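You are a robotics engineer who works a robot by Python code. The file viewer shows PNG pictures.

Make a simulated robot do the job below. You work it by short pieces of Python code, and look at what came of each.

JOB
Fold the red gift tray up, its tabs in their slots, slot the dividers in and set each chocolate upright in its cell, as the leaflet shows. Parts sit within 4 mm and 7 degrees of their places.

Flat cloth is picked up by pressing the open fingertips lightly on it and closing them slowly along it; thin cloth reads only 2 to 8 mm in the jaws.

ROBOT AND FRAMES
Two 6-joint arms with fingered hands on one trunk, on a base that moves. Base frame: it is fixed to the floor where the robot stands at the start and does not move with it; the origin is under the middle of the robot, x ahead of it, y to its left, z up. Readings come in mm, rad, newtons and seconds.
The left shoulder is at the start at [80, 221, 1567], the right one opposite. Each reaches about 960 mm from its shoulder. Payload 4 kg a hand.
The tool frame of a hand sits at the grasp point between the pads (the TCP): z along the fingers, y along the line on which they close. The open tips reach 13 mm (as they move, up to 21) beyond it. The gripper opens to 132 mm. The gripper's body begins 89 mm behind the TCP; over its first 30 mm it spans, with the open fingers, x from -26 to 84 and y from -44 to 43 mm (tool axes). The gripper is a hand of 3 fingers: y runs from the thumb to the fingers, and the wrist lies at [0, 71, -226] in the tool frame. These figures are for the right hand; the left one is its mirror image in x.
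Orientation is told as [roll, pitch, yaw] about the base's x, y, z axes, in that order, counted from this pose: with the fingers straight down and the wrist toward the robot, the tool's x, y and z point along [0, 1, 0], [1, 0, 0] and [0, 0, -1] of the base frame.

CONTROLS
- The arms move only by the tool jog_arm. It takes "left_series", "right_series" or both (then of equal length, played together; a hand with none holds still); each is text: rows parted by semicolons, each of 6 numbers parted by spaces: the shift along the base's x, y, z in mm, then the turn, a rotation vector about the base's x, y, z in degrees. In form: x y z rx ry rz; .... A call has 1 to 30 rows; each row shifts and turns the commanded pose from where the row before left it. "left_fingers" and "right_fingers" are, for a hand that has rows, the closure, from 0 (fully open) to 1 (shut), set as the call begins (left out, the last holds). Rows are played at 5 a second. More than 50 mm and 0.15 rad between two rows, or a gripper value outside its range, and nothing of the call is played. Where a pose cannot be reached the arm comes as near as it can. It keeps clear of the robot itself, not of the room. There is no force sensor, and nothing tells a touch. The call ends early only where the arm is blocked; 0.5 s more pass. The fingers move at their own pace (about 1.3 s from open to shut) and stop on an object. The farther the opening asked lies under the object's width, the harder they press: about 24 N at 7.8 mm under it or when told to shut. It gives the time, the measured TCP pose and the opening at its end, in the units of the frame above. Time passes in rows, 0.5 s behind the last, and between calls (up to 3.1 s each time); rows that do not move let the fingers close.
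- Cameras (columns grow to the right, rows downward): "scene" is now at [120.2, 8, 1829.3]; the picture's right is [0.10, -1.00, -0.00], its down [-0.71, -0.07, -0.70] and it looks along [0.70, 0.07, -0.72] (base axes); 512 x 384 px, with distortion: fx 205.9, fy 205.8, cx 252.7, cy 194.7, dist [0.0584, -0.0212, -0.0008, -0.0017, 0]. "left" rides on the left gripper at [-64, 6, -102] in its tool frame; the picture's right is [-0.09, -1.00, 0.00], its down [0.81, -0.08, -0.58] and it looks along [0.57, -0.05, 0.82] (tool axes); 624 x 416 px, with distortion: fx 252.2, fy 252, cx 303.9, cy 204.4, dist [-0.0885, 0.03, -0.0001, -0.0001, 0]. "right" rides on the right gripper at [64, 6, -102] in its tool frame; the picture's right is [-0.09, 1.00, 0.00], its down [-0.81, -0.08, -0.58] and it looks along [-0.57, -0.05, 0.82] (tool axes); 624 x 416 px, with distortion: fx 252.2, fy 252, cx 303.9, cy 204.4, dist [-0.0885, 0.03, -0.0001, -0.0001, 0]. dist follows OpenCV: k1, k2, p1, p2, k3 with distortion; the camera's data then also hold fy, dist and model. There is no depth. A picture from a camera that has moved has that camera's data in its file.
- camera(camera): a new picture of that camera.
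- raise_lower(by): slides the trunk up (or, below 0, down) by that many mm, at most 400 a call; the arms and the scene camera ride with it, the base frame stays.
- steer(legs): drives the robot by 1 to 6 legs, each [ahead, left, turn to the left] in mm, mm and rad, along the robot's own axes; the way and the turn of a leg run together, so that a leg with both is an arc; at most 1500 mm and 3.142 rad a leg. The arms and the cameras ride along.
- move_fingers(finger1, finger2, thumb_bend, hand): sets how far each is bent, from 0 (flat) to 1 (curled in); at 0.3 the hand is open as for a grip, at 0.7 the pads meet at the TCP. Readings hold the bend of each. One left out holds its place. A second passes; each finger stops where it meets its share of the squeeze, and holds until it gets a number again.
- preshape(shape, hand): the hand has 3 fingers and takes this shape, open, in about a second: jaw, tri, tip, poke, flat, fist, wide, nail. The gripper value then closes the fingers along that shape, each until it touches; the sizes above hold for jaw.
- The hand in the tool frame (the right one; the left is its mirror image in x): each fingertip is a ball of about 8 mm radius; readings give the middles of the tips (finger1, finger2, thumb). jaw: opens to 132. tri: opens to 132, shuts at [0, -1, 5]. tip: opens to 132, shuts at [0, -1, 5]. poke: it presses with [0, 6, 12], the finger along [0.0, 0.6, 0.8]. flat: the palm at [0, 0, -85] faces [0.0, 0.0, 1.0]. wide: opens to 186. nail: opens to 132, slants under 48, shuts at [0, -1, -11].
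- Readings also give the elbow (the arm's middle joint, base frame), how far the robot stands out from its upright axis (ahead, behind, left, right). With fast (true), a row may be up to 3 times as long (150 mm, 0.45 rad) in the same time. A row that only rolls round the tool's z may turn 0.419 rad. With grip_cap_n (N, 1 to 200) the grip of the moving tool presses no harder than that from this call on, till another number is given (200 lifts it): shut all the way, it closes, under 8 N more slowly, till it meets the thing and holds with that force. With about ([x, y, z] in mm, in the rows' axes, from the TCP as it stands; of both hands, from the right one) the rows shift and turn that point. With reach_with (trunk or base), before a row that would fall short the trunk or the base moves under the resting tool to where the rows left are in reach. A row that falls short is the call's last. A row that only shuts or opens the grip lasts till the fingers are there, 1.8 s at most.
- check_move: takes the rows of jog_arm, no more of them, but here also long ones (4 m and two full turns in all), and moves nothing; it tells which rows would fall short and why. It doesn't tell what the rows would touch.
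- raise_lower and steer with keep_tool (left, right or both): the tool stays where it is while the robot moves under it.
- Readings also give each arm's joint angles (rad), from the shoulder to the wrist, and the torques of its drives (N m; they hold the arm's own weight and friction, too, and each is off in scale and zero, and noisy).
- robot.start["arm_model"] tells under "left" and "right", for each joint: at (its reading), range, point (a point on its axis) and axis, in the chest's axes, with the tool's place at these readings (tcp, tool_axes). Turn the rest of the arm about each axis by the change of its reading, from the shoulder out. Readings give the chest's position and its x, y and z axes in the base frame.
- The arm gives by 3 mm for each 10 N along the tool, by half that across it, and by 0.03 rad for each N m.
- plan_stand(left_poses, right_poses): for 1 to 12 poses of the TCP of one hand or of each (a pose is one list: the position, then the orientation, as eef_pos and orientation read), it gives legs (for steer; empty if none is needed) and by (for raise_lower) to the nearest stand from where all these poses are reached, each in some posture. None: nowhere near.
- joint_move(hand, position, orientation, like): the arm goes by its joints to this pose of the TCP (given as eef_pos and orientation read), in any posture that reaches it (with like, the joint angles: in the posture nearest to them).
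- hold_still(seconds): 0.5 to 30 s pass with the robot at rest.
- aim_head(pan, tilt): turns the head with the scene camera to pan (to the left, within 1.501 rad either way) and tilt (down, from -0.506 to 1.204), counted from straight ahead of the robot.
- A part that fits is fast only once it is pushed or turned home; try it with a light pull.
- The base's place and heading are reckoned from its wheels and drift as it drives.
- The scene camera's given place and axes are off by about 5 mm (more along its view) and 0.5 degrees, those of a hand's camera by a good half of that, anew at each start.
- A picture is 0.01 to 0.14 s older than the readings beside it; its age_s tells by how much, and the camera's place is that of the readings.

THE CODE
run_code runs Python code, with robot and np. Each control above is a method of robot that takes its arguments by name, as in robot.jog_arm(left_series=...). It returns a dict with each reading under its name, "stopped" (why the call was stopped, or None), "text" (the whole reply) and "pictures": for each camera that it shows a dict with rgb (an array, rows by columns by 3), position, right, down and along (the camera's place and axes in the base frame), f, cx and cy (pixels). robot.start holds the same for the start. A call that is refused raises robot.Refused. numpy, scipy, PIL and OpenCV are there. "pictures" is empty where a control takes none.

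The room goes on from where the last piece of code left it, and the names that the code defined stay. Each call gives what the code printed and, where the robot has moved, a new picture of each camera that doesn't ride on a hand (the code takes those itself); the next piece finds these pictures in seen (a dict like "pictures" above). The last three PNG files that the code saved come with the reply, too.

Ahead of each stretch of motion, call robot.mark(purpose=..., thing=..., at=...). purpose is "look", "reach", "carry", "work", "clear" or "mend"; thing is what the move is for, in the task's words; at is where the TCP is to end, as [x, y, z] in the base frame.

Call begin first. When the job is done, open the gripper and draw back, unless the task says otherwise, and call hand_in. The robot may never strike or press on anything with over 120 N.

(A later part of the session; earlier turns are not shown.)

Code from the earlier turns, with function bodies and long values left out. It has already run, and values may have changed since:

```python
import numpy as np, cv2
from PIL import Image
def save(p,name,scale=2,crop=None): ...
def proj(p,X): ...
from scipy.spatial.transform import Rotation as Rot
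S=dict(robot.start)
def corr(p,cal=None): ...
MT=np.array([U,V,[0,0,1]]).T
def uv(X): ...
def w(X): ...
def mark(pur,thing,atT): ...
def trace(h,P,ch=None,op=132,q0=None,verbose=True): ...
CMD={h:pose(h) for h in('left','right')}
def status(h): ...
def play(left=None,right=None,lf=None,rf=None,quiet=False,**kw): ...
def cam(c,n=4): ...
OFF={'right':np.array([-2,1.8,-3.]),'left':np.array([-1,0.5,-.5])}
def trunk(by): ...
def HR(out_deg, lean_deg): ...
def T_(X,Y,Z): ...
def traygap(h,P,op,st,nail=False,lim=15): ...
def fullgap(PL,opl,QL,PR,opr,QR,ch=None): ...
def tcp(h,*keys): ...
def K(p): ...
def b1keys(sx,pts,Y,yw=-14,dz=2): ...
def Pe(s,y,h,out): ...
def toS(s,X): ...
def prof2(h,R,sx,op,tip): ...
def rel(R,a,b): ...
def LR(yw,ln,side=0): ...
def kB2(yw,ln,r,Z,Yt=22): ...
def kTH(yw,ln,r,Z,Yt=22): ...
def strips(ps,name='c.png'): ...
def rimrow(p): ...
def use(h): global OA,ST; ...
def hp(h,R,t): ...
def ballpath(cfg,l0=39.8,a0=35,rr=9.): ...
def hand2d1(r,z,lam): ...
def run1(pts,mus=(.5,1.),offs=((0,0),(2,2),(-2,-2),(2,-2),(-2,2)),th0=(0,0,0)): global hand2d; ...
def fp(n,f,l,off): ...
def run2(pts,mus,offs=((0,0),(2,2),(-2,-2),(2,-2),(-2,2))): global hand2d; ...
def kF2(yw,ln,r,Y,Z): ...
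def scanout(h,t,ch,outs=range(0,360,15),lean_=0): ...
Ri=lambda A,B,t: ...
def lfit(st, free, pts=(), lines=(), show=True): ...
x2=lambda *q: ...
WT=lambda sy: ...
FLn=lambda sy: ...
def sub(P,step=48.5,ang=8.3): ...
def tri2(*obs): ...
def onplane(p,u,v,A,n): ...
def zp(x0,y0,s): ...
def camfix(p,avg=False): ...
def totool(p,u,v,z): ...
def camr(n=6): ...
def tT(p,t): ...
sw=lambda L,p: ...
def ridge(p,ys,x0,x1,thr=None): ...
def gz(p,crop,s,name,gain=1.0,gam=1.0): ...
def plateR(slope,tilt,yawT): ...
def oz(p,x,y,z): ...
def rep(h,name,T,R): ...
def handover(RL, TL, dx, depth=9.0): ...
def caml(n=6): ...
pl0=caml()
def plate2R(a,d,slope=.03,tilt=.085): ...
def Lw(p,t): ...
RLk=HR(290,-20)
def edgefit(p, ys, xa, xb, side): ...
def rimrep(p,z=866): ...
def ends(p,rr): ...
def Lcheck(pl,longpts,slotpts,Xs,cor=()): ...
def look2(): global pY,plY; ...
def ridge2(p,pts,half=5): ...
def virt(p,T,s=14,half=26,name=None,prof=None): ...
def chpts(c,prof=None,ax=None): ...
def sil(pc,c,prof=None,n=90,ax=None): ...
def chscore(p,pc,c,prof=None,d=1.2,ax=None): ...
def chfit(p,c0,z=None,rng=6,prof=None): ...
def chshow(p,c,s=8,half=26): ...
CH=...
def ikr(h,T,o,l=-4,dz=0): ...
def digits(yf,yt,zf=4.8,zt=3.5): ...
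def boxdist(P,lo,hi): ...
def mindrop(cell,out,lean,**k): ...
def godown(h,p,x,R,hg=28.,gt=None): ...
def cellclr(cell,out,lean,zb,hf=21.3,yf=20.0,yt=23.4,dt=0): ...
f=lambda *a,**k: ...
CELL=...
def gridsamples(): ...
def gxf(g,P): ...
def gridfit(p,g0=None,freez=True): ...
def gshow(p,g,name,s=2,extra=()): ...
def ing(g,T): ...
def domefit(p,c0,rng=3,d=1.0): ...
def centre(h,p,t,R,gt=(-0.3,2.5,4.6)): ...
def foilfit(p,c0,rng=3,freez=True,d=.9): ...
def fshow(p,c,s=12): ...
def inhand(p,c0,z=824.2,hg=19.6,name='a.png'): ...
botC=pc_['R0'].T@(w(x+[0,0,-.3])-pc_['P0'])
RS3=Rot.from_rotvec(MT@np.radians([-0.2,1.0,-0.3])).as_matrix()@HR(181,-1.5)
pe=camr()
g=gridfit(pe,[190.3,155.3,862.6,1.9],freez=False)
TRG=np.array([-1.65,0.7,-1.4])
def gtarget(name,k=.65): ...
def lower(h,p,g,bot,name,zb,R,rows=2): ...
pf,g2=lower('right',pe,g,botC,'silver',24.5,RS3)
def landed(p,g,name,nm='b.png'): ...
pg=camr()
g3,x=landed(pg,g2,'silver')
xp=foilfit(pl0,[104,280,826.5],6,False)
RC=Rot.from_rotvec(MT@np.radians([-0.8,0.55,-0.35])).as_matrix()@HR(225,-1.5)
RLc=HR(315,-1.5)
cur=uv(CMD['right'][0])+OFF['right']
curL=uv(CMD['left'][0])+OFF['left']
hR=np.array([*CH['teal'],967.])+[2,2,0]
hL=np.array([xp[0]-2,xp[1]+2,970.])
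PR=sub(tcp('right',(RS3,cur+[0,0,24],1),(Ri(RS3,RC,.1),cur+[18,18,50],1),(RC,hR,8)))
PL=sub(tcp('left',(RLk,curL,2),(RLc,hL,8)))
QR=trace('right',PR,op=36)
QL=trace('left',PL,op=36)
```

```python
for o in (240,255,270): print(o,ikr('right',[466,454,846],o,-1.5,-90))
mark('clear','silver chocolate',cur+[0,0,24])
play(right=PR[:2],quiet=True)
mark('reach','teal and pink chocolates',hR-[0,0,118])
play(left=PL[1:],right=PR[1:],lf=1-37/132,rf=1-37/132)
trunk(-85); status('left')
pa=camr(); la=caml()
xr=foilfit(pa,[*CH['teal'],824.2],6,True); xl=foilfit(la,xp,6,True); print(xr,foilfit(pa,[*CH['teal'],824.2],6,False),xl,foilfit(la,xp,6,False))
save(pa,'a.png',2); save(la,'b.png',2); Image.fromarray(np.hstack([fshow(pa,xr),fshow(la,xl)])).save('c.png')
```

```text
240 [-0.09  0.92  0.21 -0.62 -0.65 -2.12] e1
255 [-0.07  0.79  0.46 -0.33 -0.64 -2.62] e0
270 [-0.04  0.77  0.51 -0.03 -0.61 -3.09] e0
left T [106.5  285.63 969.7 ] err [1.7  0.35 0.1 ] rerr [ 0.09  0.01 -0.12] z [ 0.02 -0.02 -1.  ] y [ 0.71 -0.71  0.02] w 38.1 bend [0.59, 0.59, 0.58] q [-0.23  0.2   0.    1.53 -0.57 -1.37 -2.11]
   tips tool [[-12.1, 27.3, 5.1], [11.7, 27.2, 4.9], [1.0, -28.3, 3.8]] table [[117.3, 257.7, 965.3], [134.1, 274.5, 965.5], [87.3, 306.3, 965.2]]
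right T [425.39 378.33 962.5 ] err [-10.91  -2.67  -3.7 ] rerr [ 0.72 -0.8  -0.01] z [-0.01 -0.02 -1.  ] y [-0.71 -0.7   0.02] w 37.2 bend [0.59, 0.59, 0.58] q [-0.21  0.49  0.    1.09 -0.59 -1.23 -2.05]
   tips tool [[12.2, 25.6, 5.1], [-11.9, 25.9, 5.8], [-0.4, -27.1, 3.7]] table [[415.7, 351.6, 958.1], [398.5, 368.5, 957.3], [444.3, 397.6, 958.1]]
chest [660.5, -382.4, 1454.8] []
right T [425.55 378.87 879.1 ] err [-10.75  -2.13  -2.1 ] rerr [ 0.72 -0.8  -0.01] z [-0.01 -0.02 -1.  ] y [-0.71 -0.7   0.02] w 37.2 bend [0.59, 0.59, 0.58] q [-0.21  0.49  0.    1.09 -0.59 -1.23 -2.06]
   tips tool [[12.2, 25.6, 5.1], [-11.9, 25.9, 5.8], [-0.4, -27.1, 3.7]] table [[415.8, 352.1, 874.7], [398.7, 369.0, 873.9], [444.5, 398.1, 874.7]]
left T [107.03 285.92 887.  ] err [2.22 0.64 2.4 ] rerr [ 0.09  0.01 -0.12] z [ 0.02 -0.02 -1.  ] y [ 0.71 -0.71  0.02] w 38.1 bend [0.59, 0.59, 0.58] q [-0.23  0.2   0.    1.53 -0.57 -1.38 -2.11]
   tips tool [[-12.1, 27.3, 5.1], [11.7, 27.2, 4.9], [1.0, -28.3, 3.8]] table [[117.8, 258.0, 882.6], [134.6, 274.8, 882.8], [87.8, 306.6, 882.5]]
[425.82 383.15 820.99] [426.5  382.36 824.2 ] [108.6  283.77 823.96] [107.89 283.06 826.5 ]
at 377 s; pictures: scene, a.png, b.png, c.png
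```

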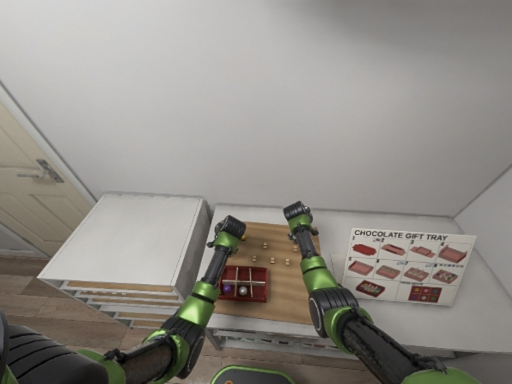

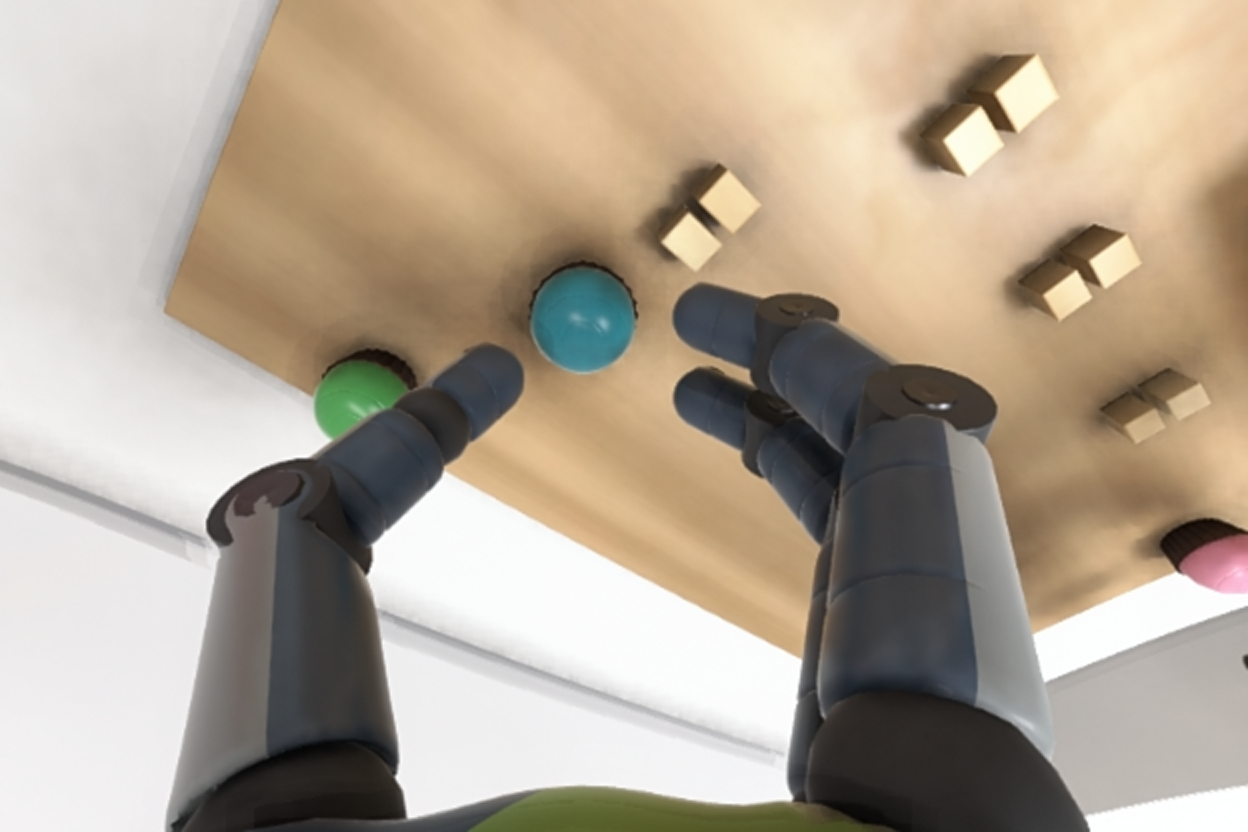

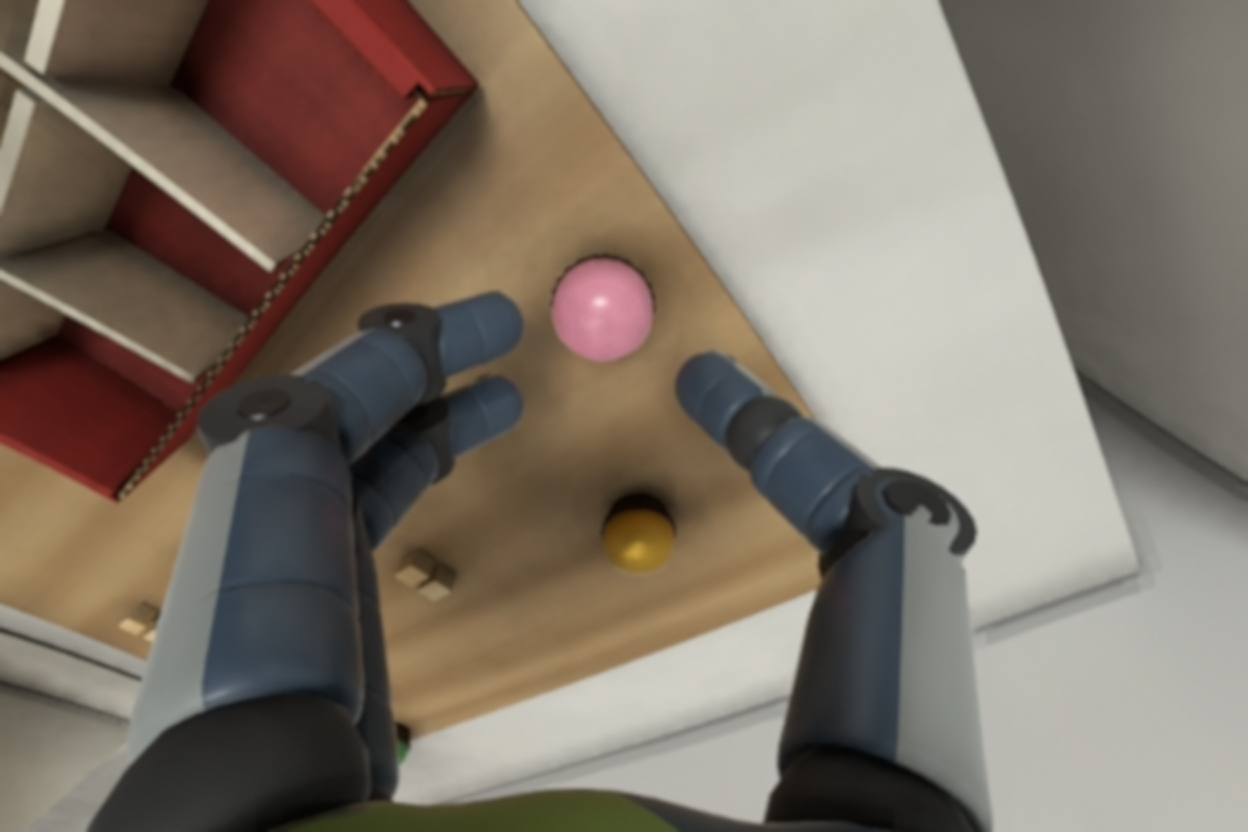

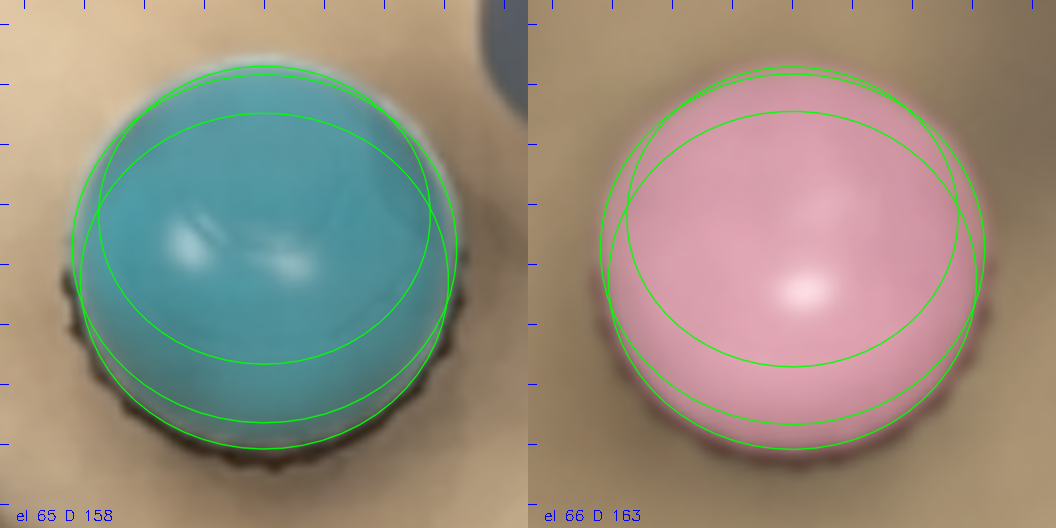

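```python
print('block',[oz(pa,x/2,y/2,834.3)[:2].round(1).tolist() for x,y in ((680,205),(722,245),(697,270),(660,238))])
gz(pa,(225,130,385,225),7,'a.png',1.3); gz(la,(215,135,385,230),7,'b.png',1.3)
```

```text
block [[425.2, 339.8], [407.9, 340.1], [408.2, 350.2], [423.3, 350.2]]
at 377 s; pictures: a.png, b.png
```

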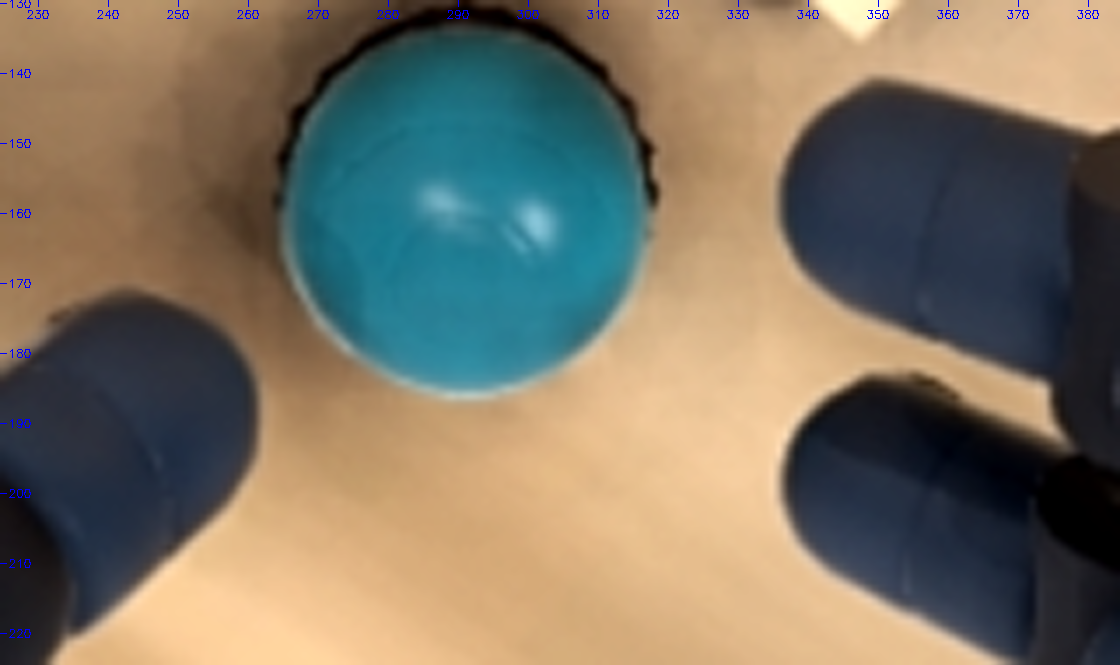

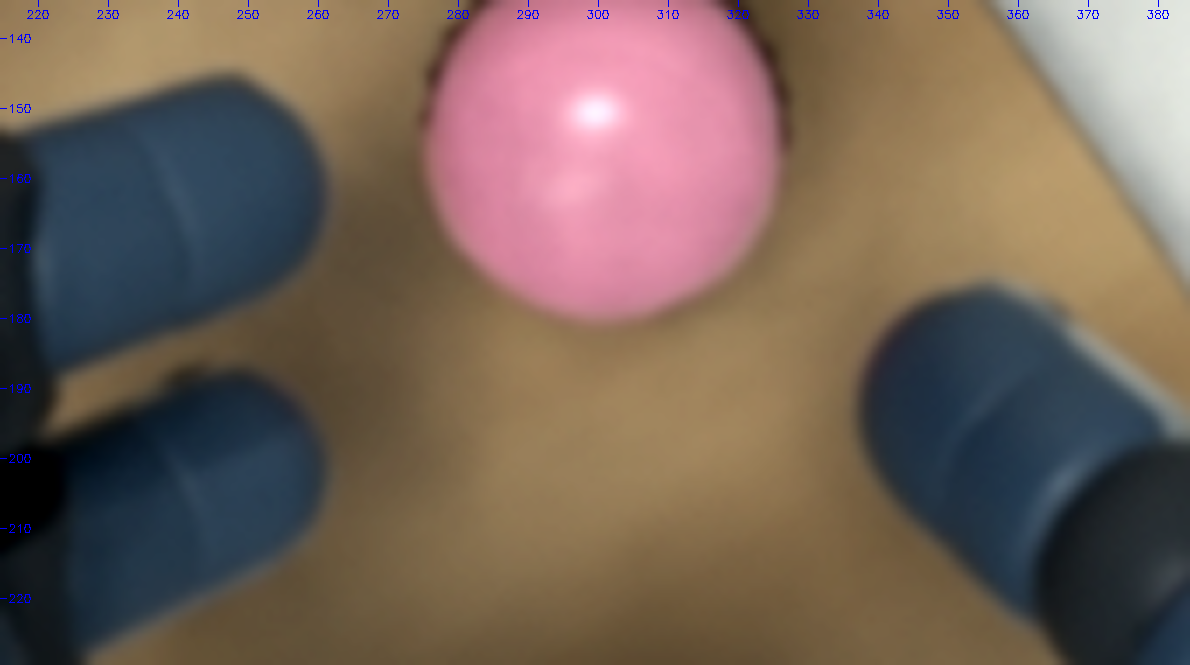

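```python
import inspect
pa=camr(); la=caml(); sc=cam('scene')
save(pa,'a.png',2); save(la,'b.png',2); save(sc,'c.png',2)
status('right'); status('left')
```

```text
right T [425.55 378.87 879.1 ] err [-10.75  -2.13  -2.1 ] rerr [ 0.72 -0.8  -0.01] z [-0.01 -0.02 -1.  ] y [-0.71 -0.7   0.02] w 37.2 bend [0.59, 0.59, 0.58] q [-0.21  0.49  0.    1.09 -0.59 -1.23 -2.06]
   tips tool [[12.2, 25.6, 5.1], [-11.9, 25.9, 5.8], [-0.4, -27.1, 3.7]] table [[415.8, 352.1, 874.7], [398.7, 369.0, 873.9], [444.5, 398.1, 874.7]]
left T [107.03 285.92 887.  ] err [2.22 0.64 2.4 ] rerr [ 0.09  0.01 -0.12] z [ 0.02 -0.02 -1.  ] y [ 0.71 -0.71  0.02] w 38.1 bend [0.59, 0.59, 0.58] q [-0.23  0.2   0.    1.53 -0.57 -1.38 -2.11]
   tips tool [[-12.1, 27.3, 5.1], [11.7, 27.2, 4.9], [1.0, -28.3, 3.8]] table [[117.8, 258.0, 882.6], [134.6, 274.8, 882.8], [87.8, 306.6, 882.5]]
at 377 s; pictures: a.png, b.png, c.png
```

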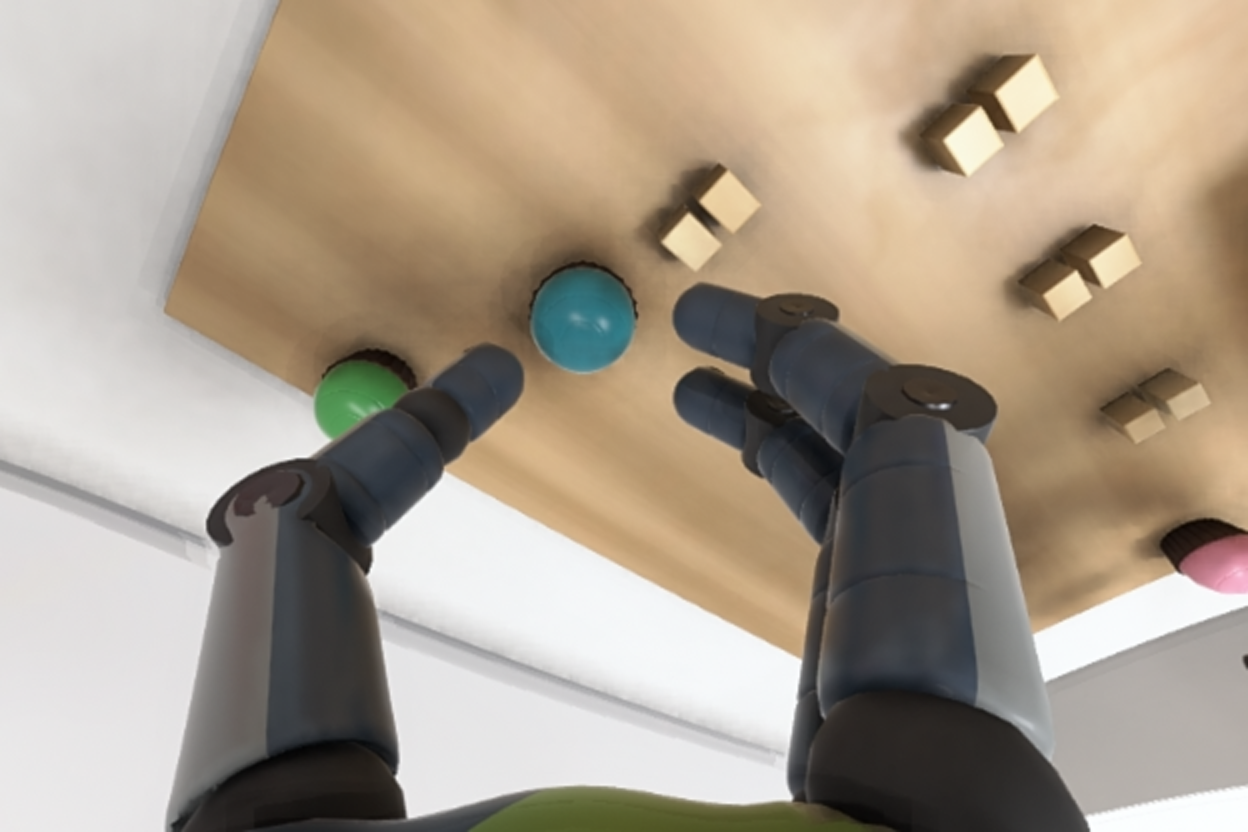

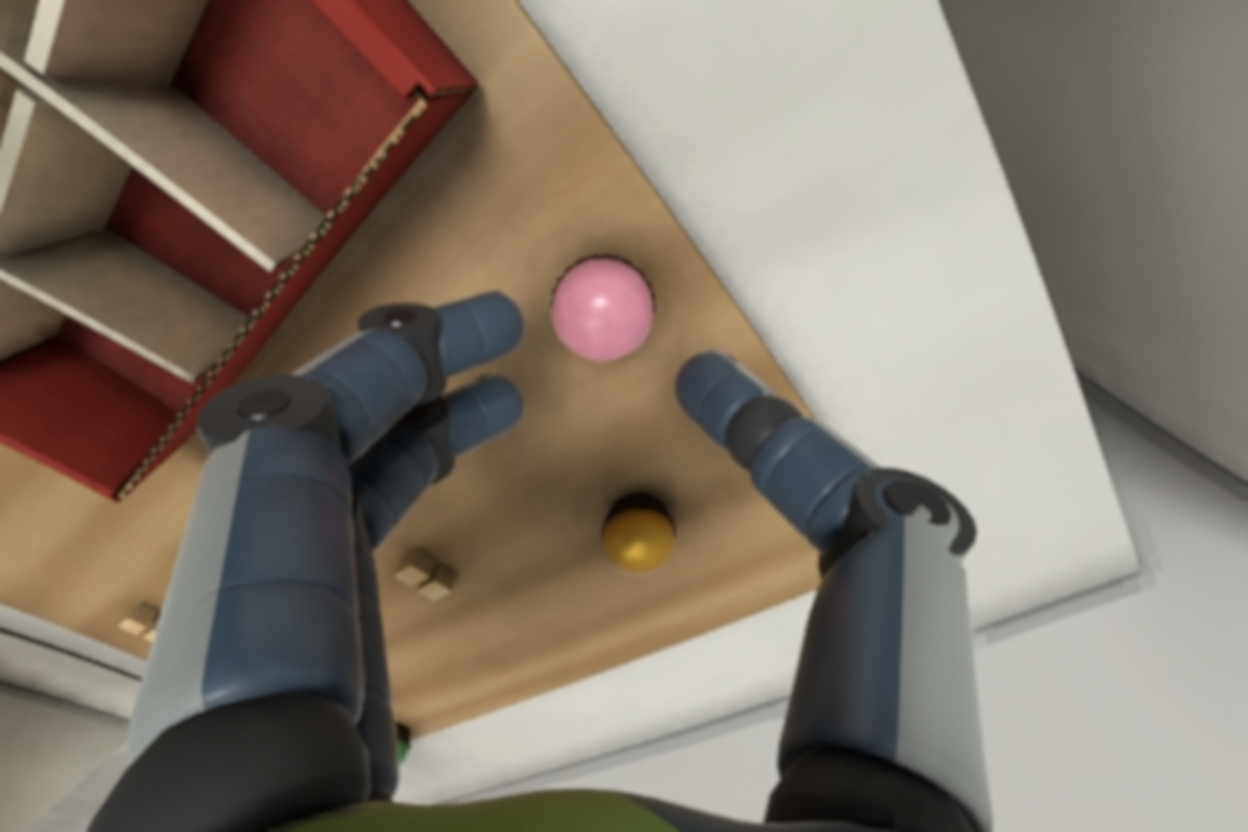

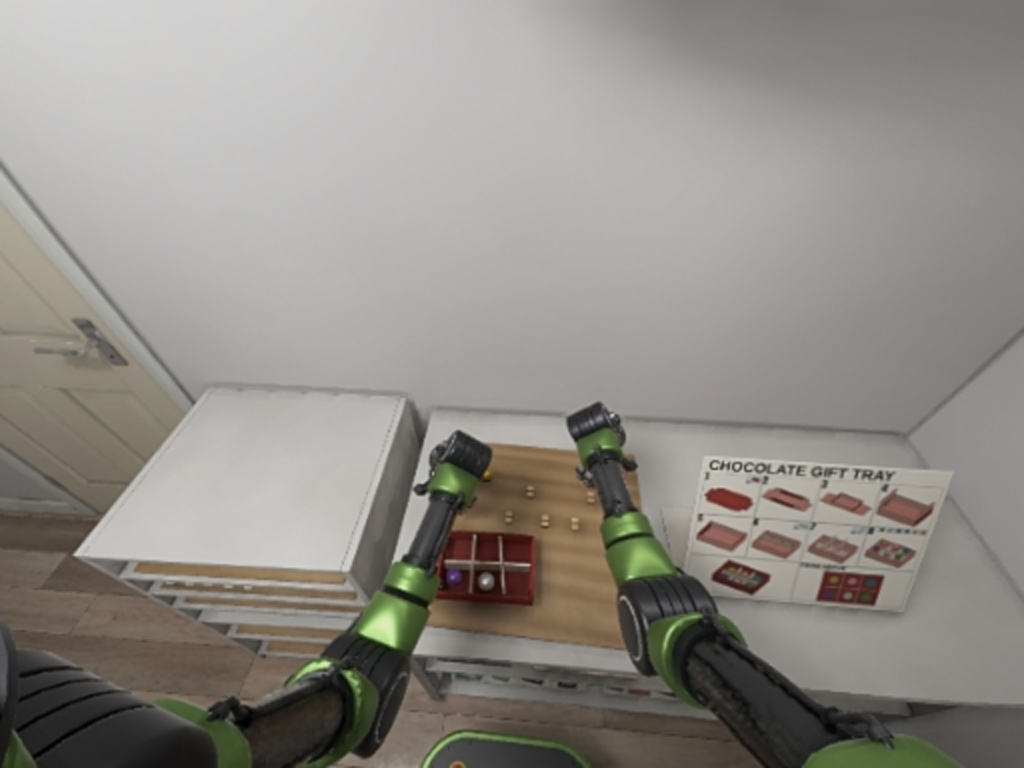

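```python
def tipshow(p,h,name,dz=(0,0,0)):
    s=5; x0,y0,x1,y1=200,115,400,245
    im=cv2.resize(p['rgb'][y0:y1,x0:x1],None,fx=s,fy=s,interpolation=cv2.INTER_CUBIC); im=(255*(im/255.)**.7).astype(np.uint8)
    pc=corr(p)
    for t in p['S'][h+'_fingertips']:
        c=p['P0']+p['R0']@(np.array(t)+dz); d=c-pc['position']; d/=np.linalg.norm(d); a=np.cross(d,[0,0,1.]); a/=np.linalg.norm(a); b=np.cross(d,a)
        th=np.linspace(0,2*np.pi,40); q=proj(pc,c+8.5*(np.cos(th)[:,None]*a+np.sin(th)[:,None]*b))
        cv2.polylines(im,[(((q-[x0,y0])+.5)*s*16).astype(np.int32)],True,(0,255,0),1,cv2.LINE_AA,4)
    Image.fromarray(im).save(name)
tipshow(pa,'right','a.png'); tipshow(la,'left','b.png')
for u_,v_ in [(353.5,158.5),(352.5,198.5),(245,188)]: print('R',totool(pa,u_,v_,5))
for u_,v_ in [(244,162),(245,203),(354,192)]: print('L',totool(la,u_,v_,5))
```

```text
R [11.58 27.27  5.  ]
R [-10.53  27.24   5.  ]
R [  0.45 -25.55   5.  ]
L [-12.64  28.62   5.  ]
L [10.88 29.06  5.  ]
L [ -0.99 -26.08   5.  ]
at 377 s; pictures: a.png, b.png
```

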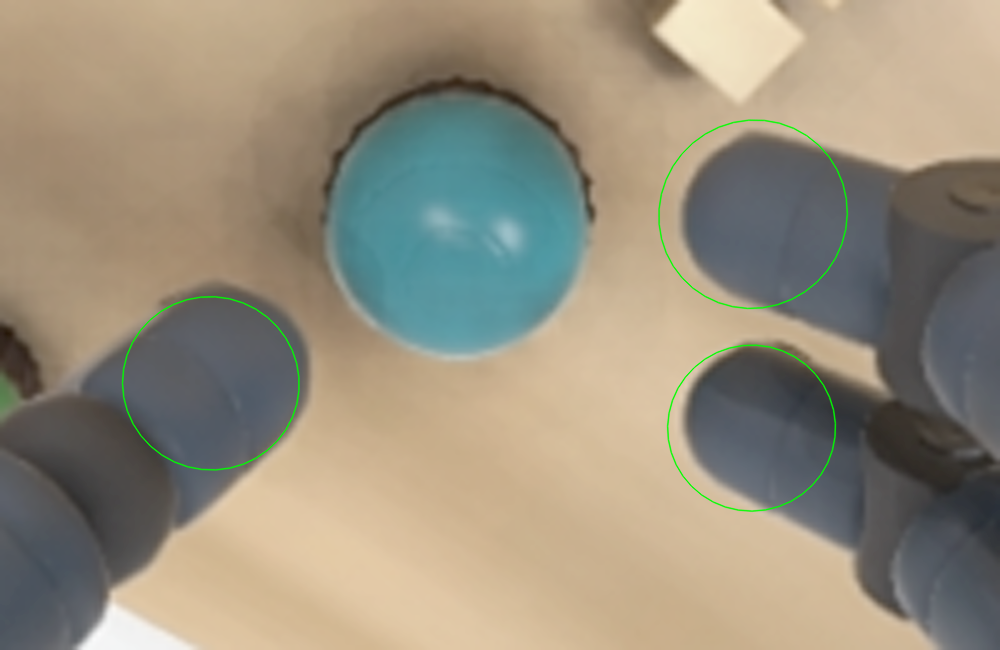

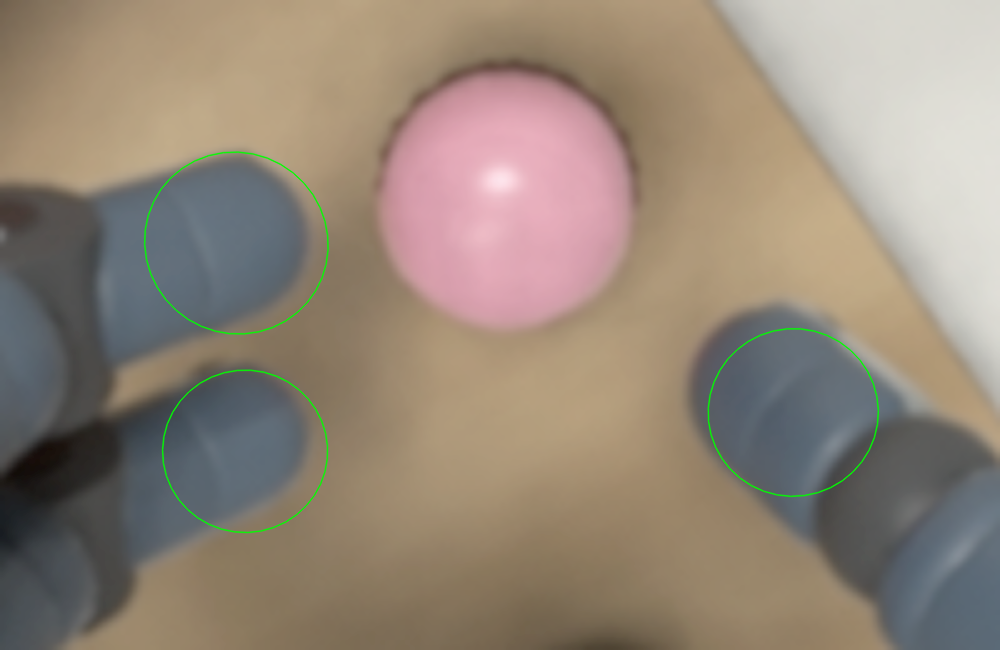

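```python
GTL=np.array([-0.6,3.0,4.6]); GTR=np.array([0.2,2.5,4.6])
xl,tl=inhand(la,[108.2,283.4],825.5,name='a.png')
xr,tr=inhand(pa,[426.5,382.4],824.2,name='b.png')
print(uv(CMD['left'][0])+OFF['left'], uv(la['P0']))
for nm,T in [('pink cell',(190,186,880)),('gold',(163,373,850)),('gold cell',(130,184,880))]:
    print(nm,ikr('left',T,315,-1.5))
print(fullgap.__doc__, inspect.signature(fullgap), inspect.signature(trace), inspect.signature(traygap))
```

```text
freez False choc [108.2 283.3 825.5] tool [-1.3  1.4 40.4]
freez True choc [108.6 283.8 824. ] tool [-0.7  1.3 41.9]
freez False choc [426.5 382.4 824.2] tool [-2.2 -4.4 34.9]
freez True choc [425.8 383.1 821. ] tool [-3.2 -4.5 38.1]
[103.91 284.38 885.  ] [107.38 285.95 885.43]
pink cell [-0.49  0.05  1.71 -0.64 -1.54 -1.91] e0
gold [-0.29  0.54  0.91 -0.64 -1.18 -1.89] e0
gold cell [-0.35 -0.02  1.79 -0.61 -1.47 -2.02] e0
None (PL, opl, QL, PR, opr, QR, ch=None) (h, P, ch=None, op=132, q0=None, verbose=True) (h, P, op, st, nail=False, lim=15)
at 377 s; pictures: a.png, b.png
```

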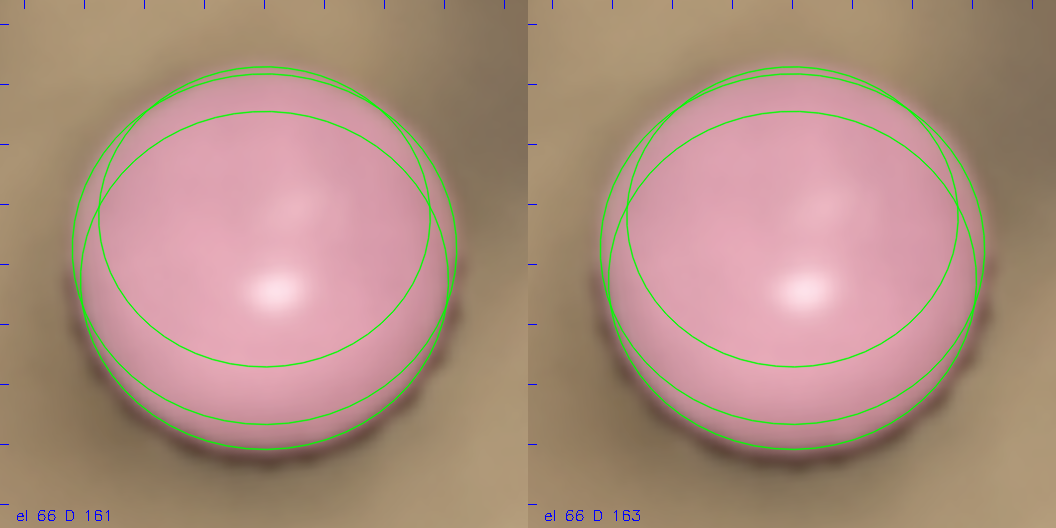

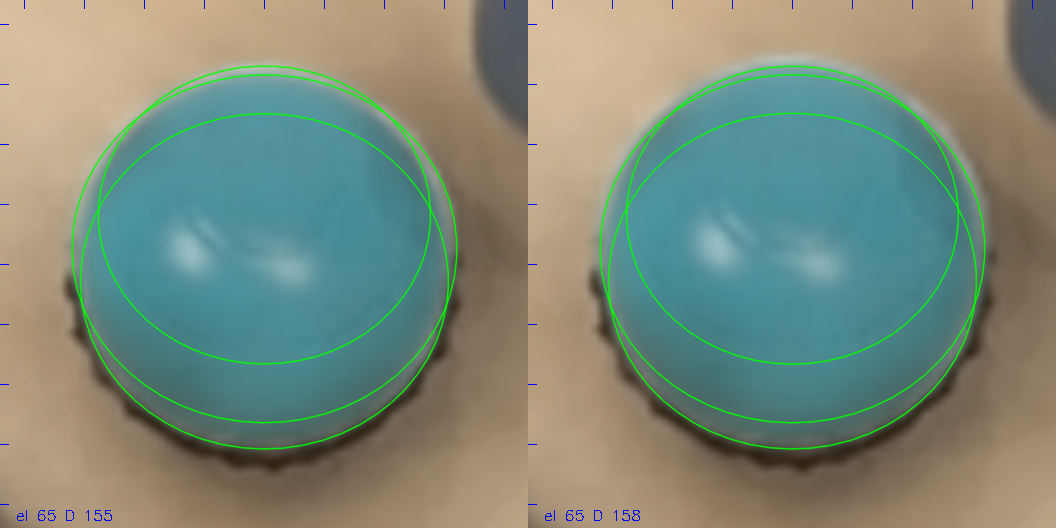

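```python
def downpath(h,p,x,R,hg,gt):
    d=np.array([x[0],x[1],x[2]+hg])-uv(p['P0']+p['R0']@gt); cur=uv(CMD[h][0])+OFF[h]; print(h,'d',d.round(1))
    return tcp(h,(R,cur+[d[0],d[1],d[2]*.35],1),(R,cur+[d[0],d[1],d[2]*.8],1),(R,cur+d,1)),cur+d
xl=foilfit(la,[108.2,283.3,824.8],2,False)
PL,tl_=downpath('left',la,xl,RLc,19.8,GTL); PR,tr_=downpath('right',pa,xr,RC,19.8,GTR)
mark('reach','pink and teal chocolates',tl_)
play(left=PL,right=PR)
lb=caml(); pb=camr()
xl,tl=inhand(lb,xl,824.8,name='a.png'); xr,tr=inhand(pb,xr,824.2,name='b.png')
Image.fromarray(np.vstack([cv2.resize(q['rgb'][100:260,190:410],None,fx=4,fy=4,interpolation=cv2.INTER_CUBIC) for q in (lb,pb)])).save('c.png')
```

```text
left d [ -0.8   0.2 -36.3]
right d [  2.8   5.9 -30.3]
left T [105.42 285.72 847.6 ] err [ 1.4   0.22 -0.69] rerr [ 0.09  0.01 -0.12] z [ 0.02 -0.02 -1.  ] y [ 0.71 -0.71  0.02] w 38.1 bend [0.59, 0.59, 0.58] q [-0.23  0.21  0.    1.42 -0.58 -1.28 -2.05]
   tips tool [[-12.1, 27.3, 5.1], [11.7, 27.2, 4.9], [1.0, -28.3, 3.8]] table [[116.2, 257.8, 843.2], [133.0, 274.6, 843.4], [86.2, 306.4, 843.1]]
right T [428.09 385.42 847.5 ] err [-11.    -1.47  -3.42] rerr [ 0.72 -0.8  -0.01] z [-0.01 -0.02 -1.  ] y [-0.71 -0.7   0.02] w 37.2 bend [0.59, 0.59, 0.58] q [-0.2   0.53  0.    0.93 -0.61 -1.13 -1.99]
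   tips tool [[12.2, 25.6, 5.1], [-11.9, 25.9, 5.8], [-0.4, -27.1, 3.7]] table [[418.4, 358.7, 843.1], [401.2, 375.6, 842.3], [447.0, 404.7, 843.1]]
freez False choc [108.5 282.4 824.8] tool [-0.8  3.1  2.9]
freez True choc [108.6 282.5 824.6] tool [-0.7  3.1  3.1]
freez False choc [426.2 382.4 824.2] tool [0.7 3.9 3.5]
freez True choc [425.5 382.9 822.1] tool [-0.1  4.   5.6]
at 378 s; pictures: scene, a.png, b.png, c.png
```

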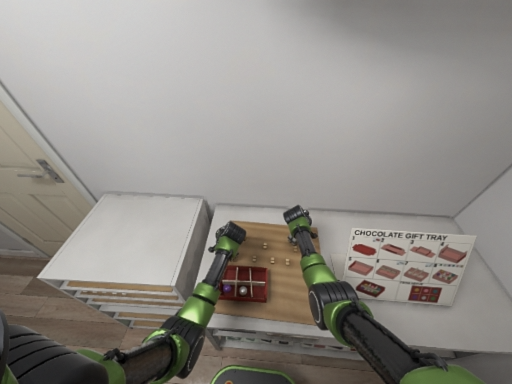

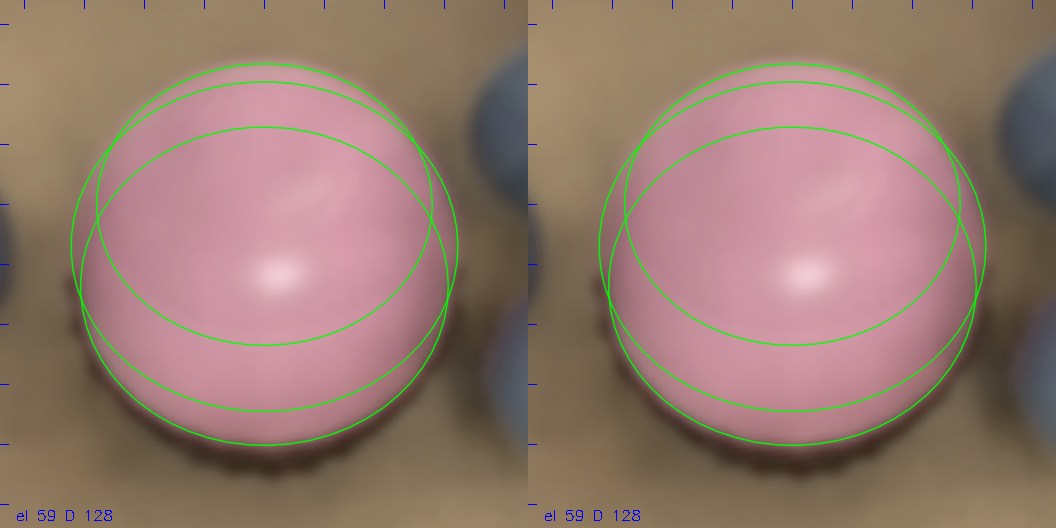

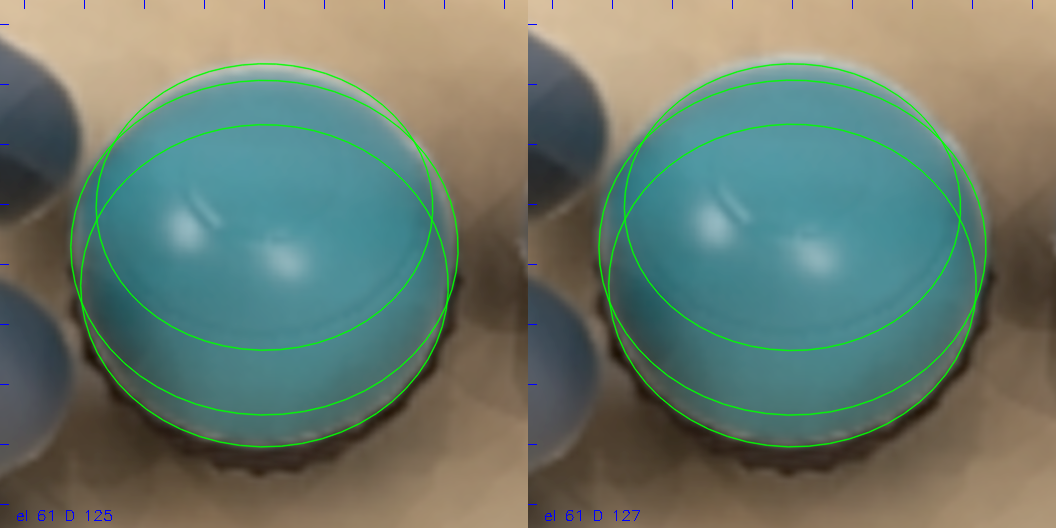

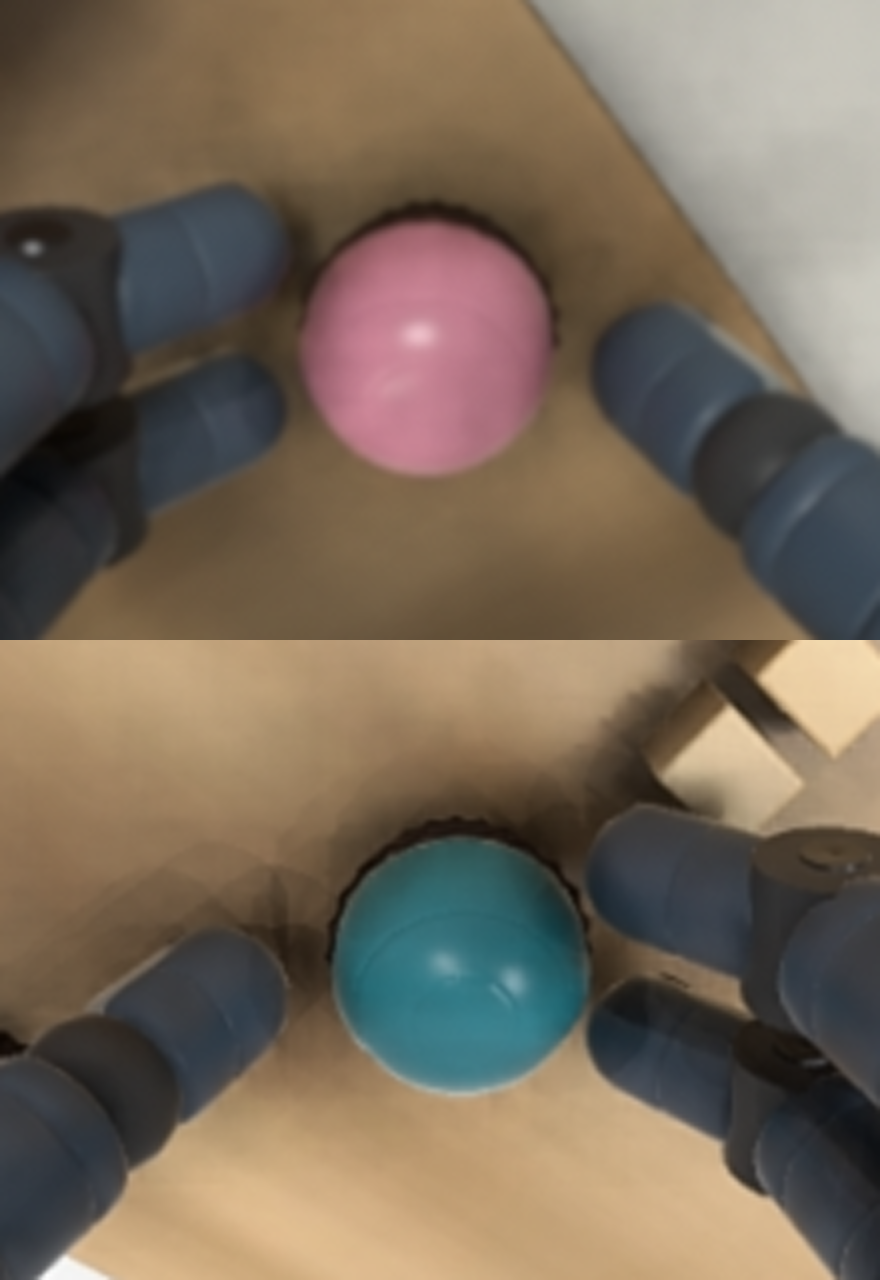

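```python
play(left=[CMD['left']]*2,right=[CMD['right']]*2,lf=1,rf=1,grip_cap_n=4)
lc=caml(); pc_=camr()
xl,tl=inhand(lc,xl,824.8,name='a.png'); xr,tr=inhand(pc_,xr,824.2,name='b.png')
Image.fromarray(np.vstack([cv2.resize(q['rgb'][100:260,190:410],None,fx=4,fy=4,interpolation=cv2.INTER_CUBIC) for q in (lc,pc_)])).save('c.png')
print(S['left_grip_width'],S['right_grip_width'])
```

```text
left T [106.3  285.17 847.5 ] err [ 2.27 -0.33 -0.79] rerr [ 0.09  0.01 -0.12] z [ 0.02 -0.02 -1.  ] y [ 0.71 -0.71  0.02] w 22.9 bend [0.63, 0.63, 0.63] q [-0.23  0.2   0.    1.43 -0.58 -1.28 -2.05]
   tips tool [[-11.9, 20.3, 6.5], [11.8, 19.6, 5.8], [0.6, -22.7, 4.0]] table [[112.3, 262.3, 841.5], [128.6, 279.5, 842.2], [90.8, 301.6, 842.9]]
right T [428.23 385.39 847.3 ] err [-10.86  -1.51  -3.62] rerr [ 0.72 -0.8  -0.01] z [-0.01 -0.02 -1.  ] y [-0.71 -0.7   0.02] w 25.3 bend [0.63, 0.63, 0.62] q [-0.2   0.53  0.    0.93 -0.61 -1.13 -1.99]
   tips tool [[12.8, 20.3, 4.8], [-12.4, 19.5, 5.5], [0.0, -22.0, 4.1]] table [[422.7, 361.9, 843.0], [405.6, 380.4, 842.2], [443.8, 400.8, 842.7]]
freez False choc [108.1 282.7 824.8] tool [-0.8  2.5  3.1]
freez True choc [108.1 282.7 824.7] tool [-0.7  2.5  3.1]
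freez False choc [427.9 383.8 824.2] tool [0.8 1.7 3.3]
freez True choc [427.4 384.3 822.3] tool [0.1 1.7 5.2]
22.9 25.3
at 380 s; pictures: scene, a.png, b.png, c.png
```

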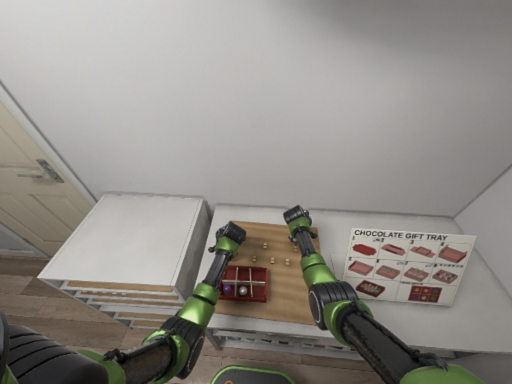

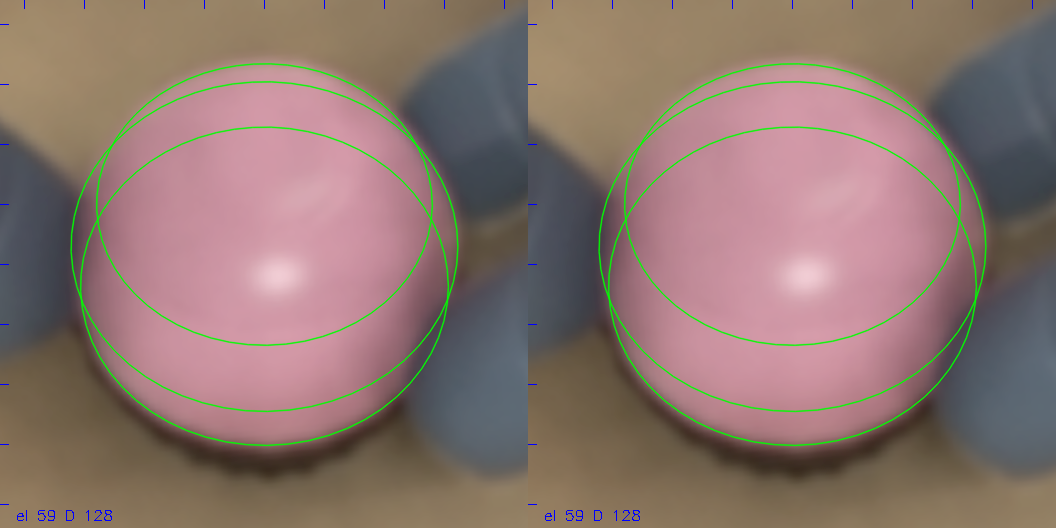

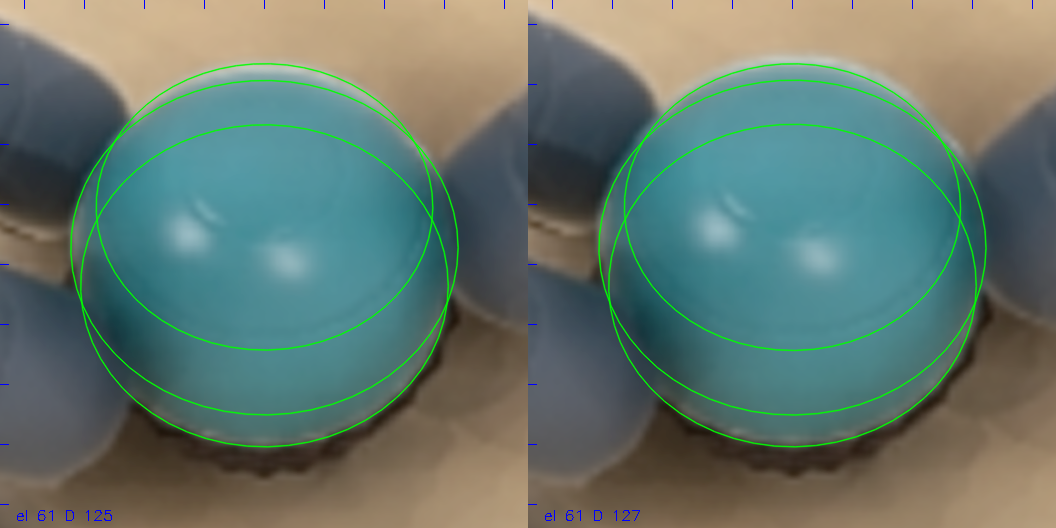

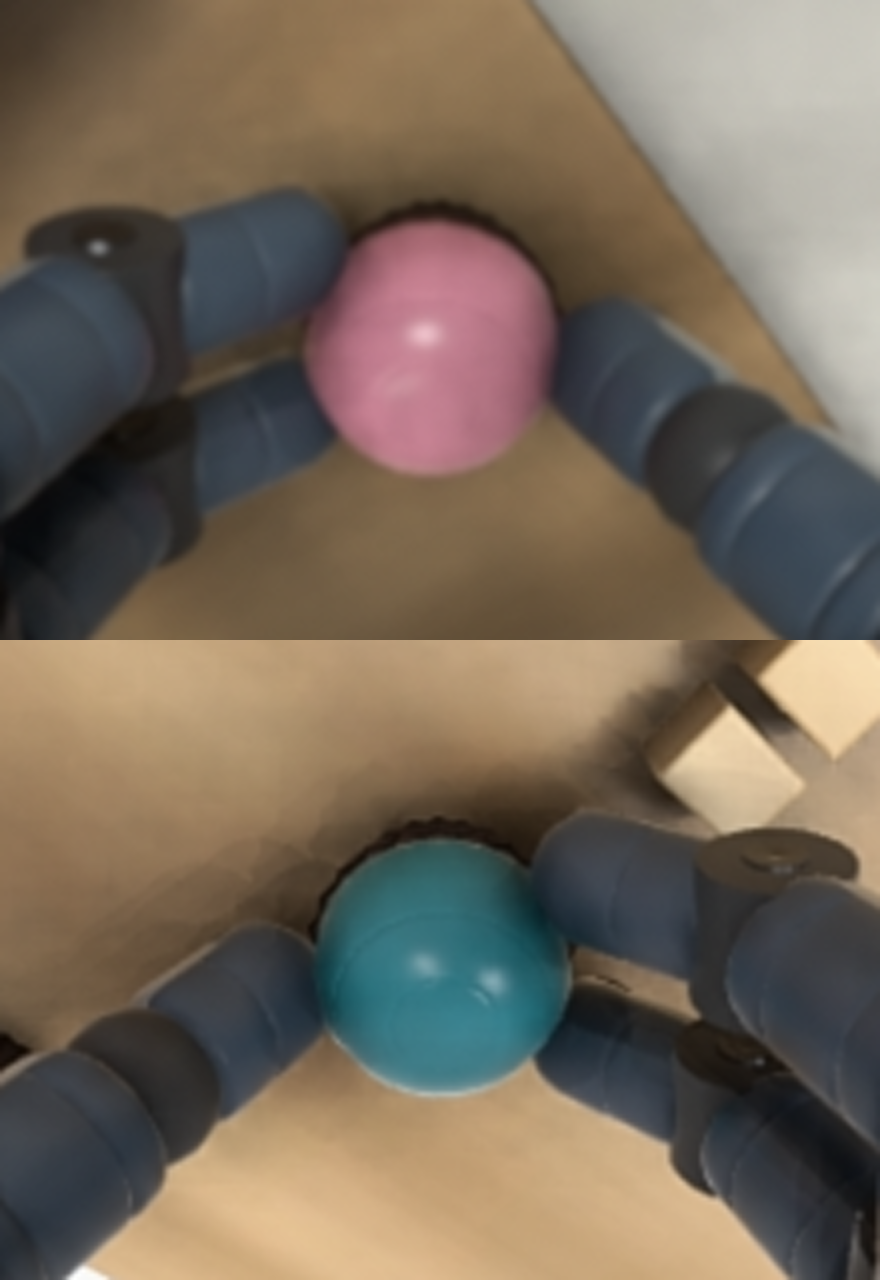

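```python
botL=lc['R0'].T@(w(xl)-lc['P0']); botR=pc_['R0'].T@(w(xr)-pc_['P0']); print(botL,botR)
cur=uv(CMD['left'][0])+OFF['left']; e=uv(lc['P0'])-cur; print(e)
tg=np.array([187.2,185.4,901.5])-e
mark('carry','pink chocolate',tg)
play(left=tcp('left',(RLc,cur+[0,0,10],1),(RLc,cur+[2,-3,34],1),(RLc,cur+[12,-15,54],1),(RLc,tg+[-12,15,2],2),(RLc,tg,1)))
ld=caml(); gL=gridfit(ld,[191.3,153.5,863.5,2.3],freez=False); gshow(ld,gL,'a.png')
xh=uv(ld['P0']+ld['R0']@botL); print('choc in grid',ing(gL,xh).round(1),gtarget('pink'))
x_,t_=inhand(ld,xh,xh[2],name='b.png')
```

```text
[-0.8   2.   22.65] [ 0.71  1.2  22.89]
[ 3.64  0.46 -1.29]
left T [186.76 187.07 900.2 ] err [ 2.31  1.23 -2.19] rerr [ 0.33  0.09 -0.18] z [ 0.02 -0.01 -1.  ] y [ 0.7  -0.71  0.02] w 23.0 bend [0.63, 0.63, 0.63] q [-0.49  0.04  0.    1.78 -0.64 -1.58 -1.95]
   tips tool [[-11.9, 20.3, 6.5], [11.8, 19.6, 5.8], [0.6, -22.7, 4.0]] table [[192.7, 164.2, 894.1], [209.0, 181.4, 894.8], [171.3, 203.5, 895.7]]
grid [193.36 154.04 863.5    2.41] n 78
choc in grid [-3.7 31.1 48.9] [-0.59 30.75]
freez False choc [188.4 185.  876.7] tool [-0.7  2.5  3.1]
freez True choc [188.4 185.  876.8] tool [-0.7  2.5  3. ]
at 382 s; pictures: scene, a.png, b.png
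```

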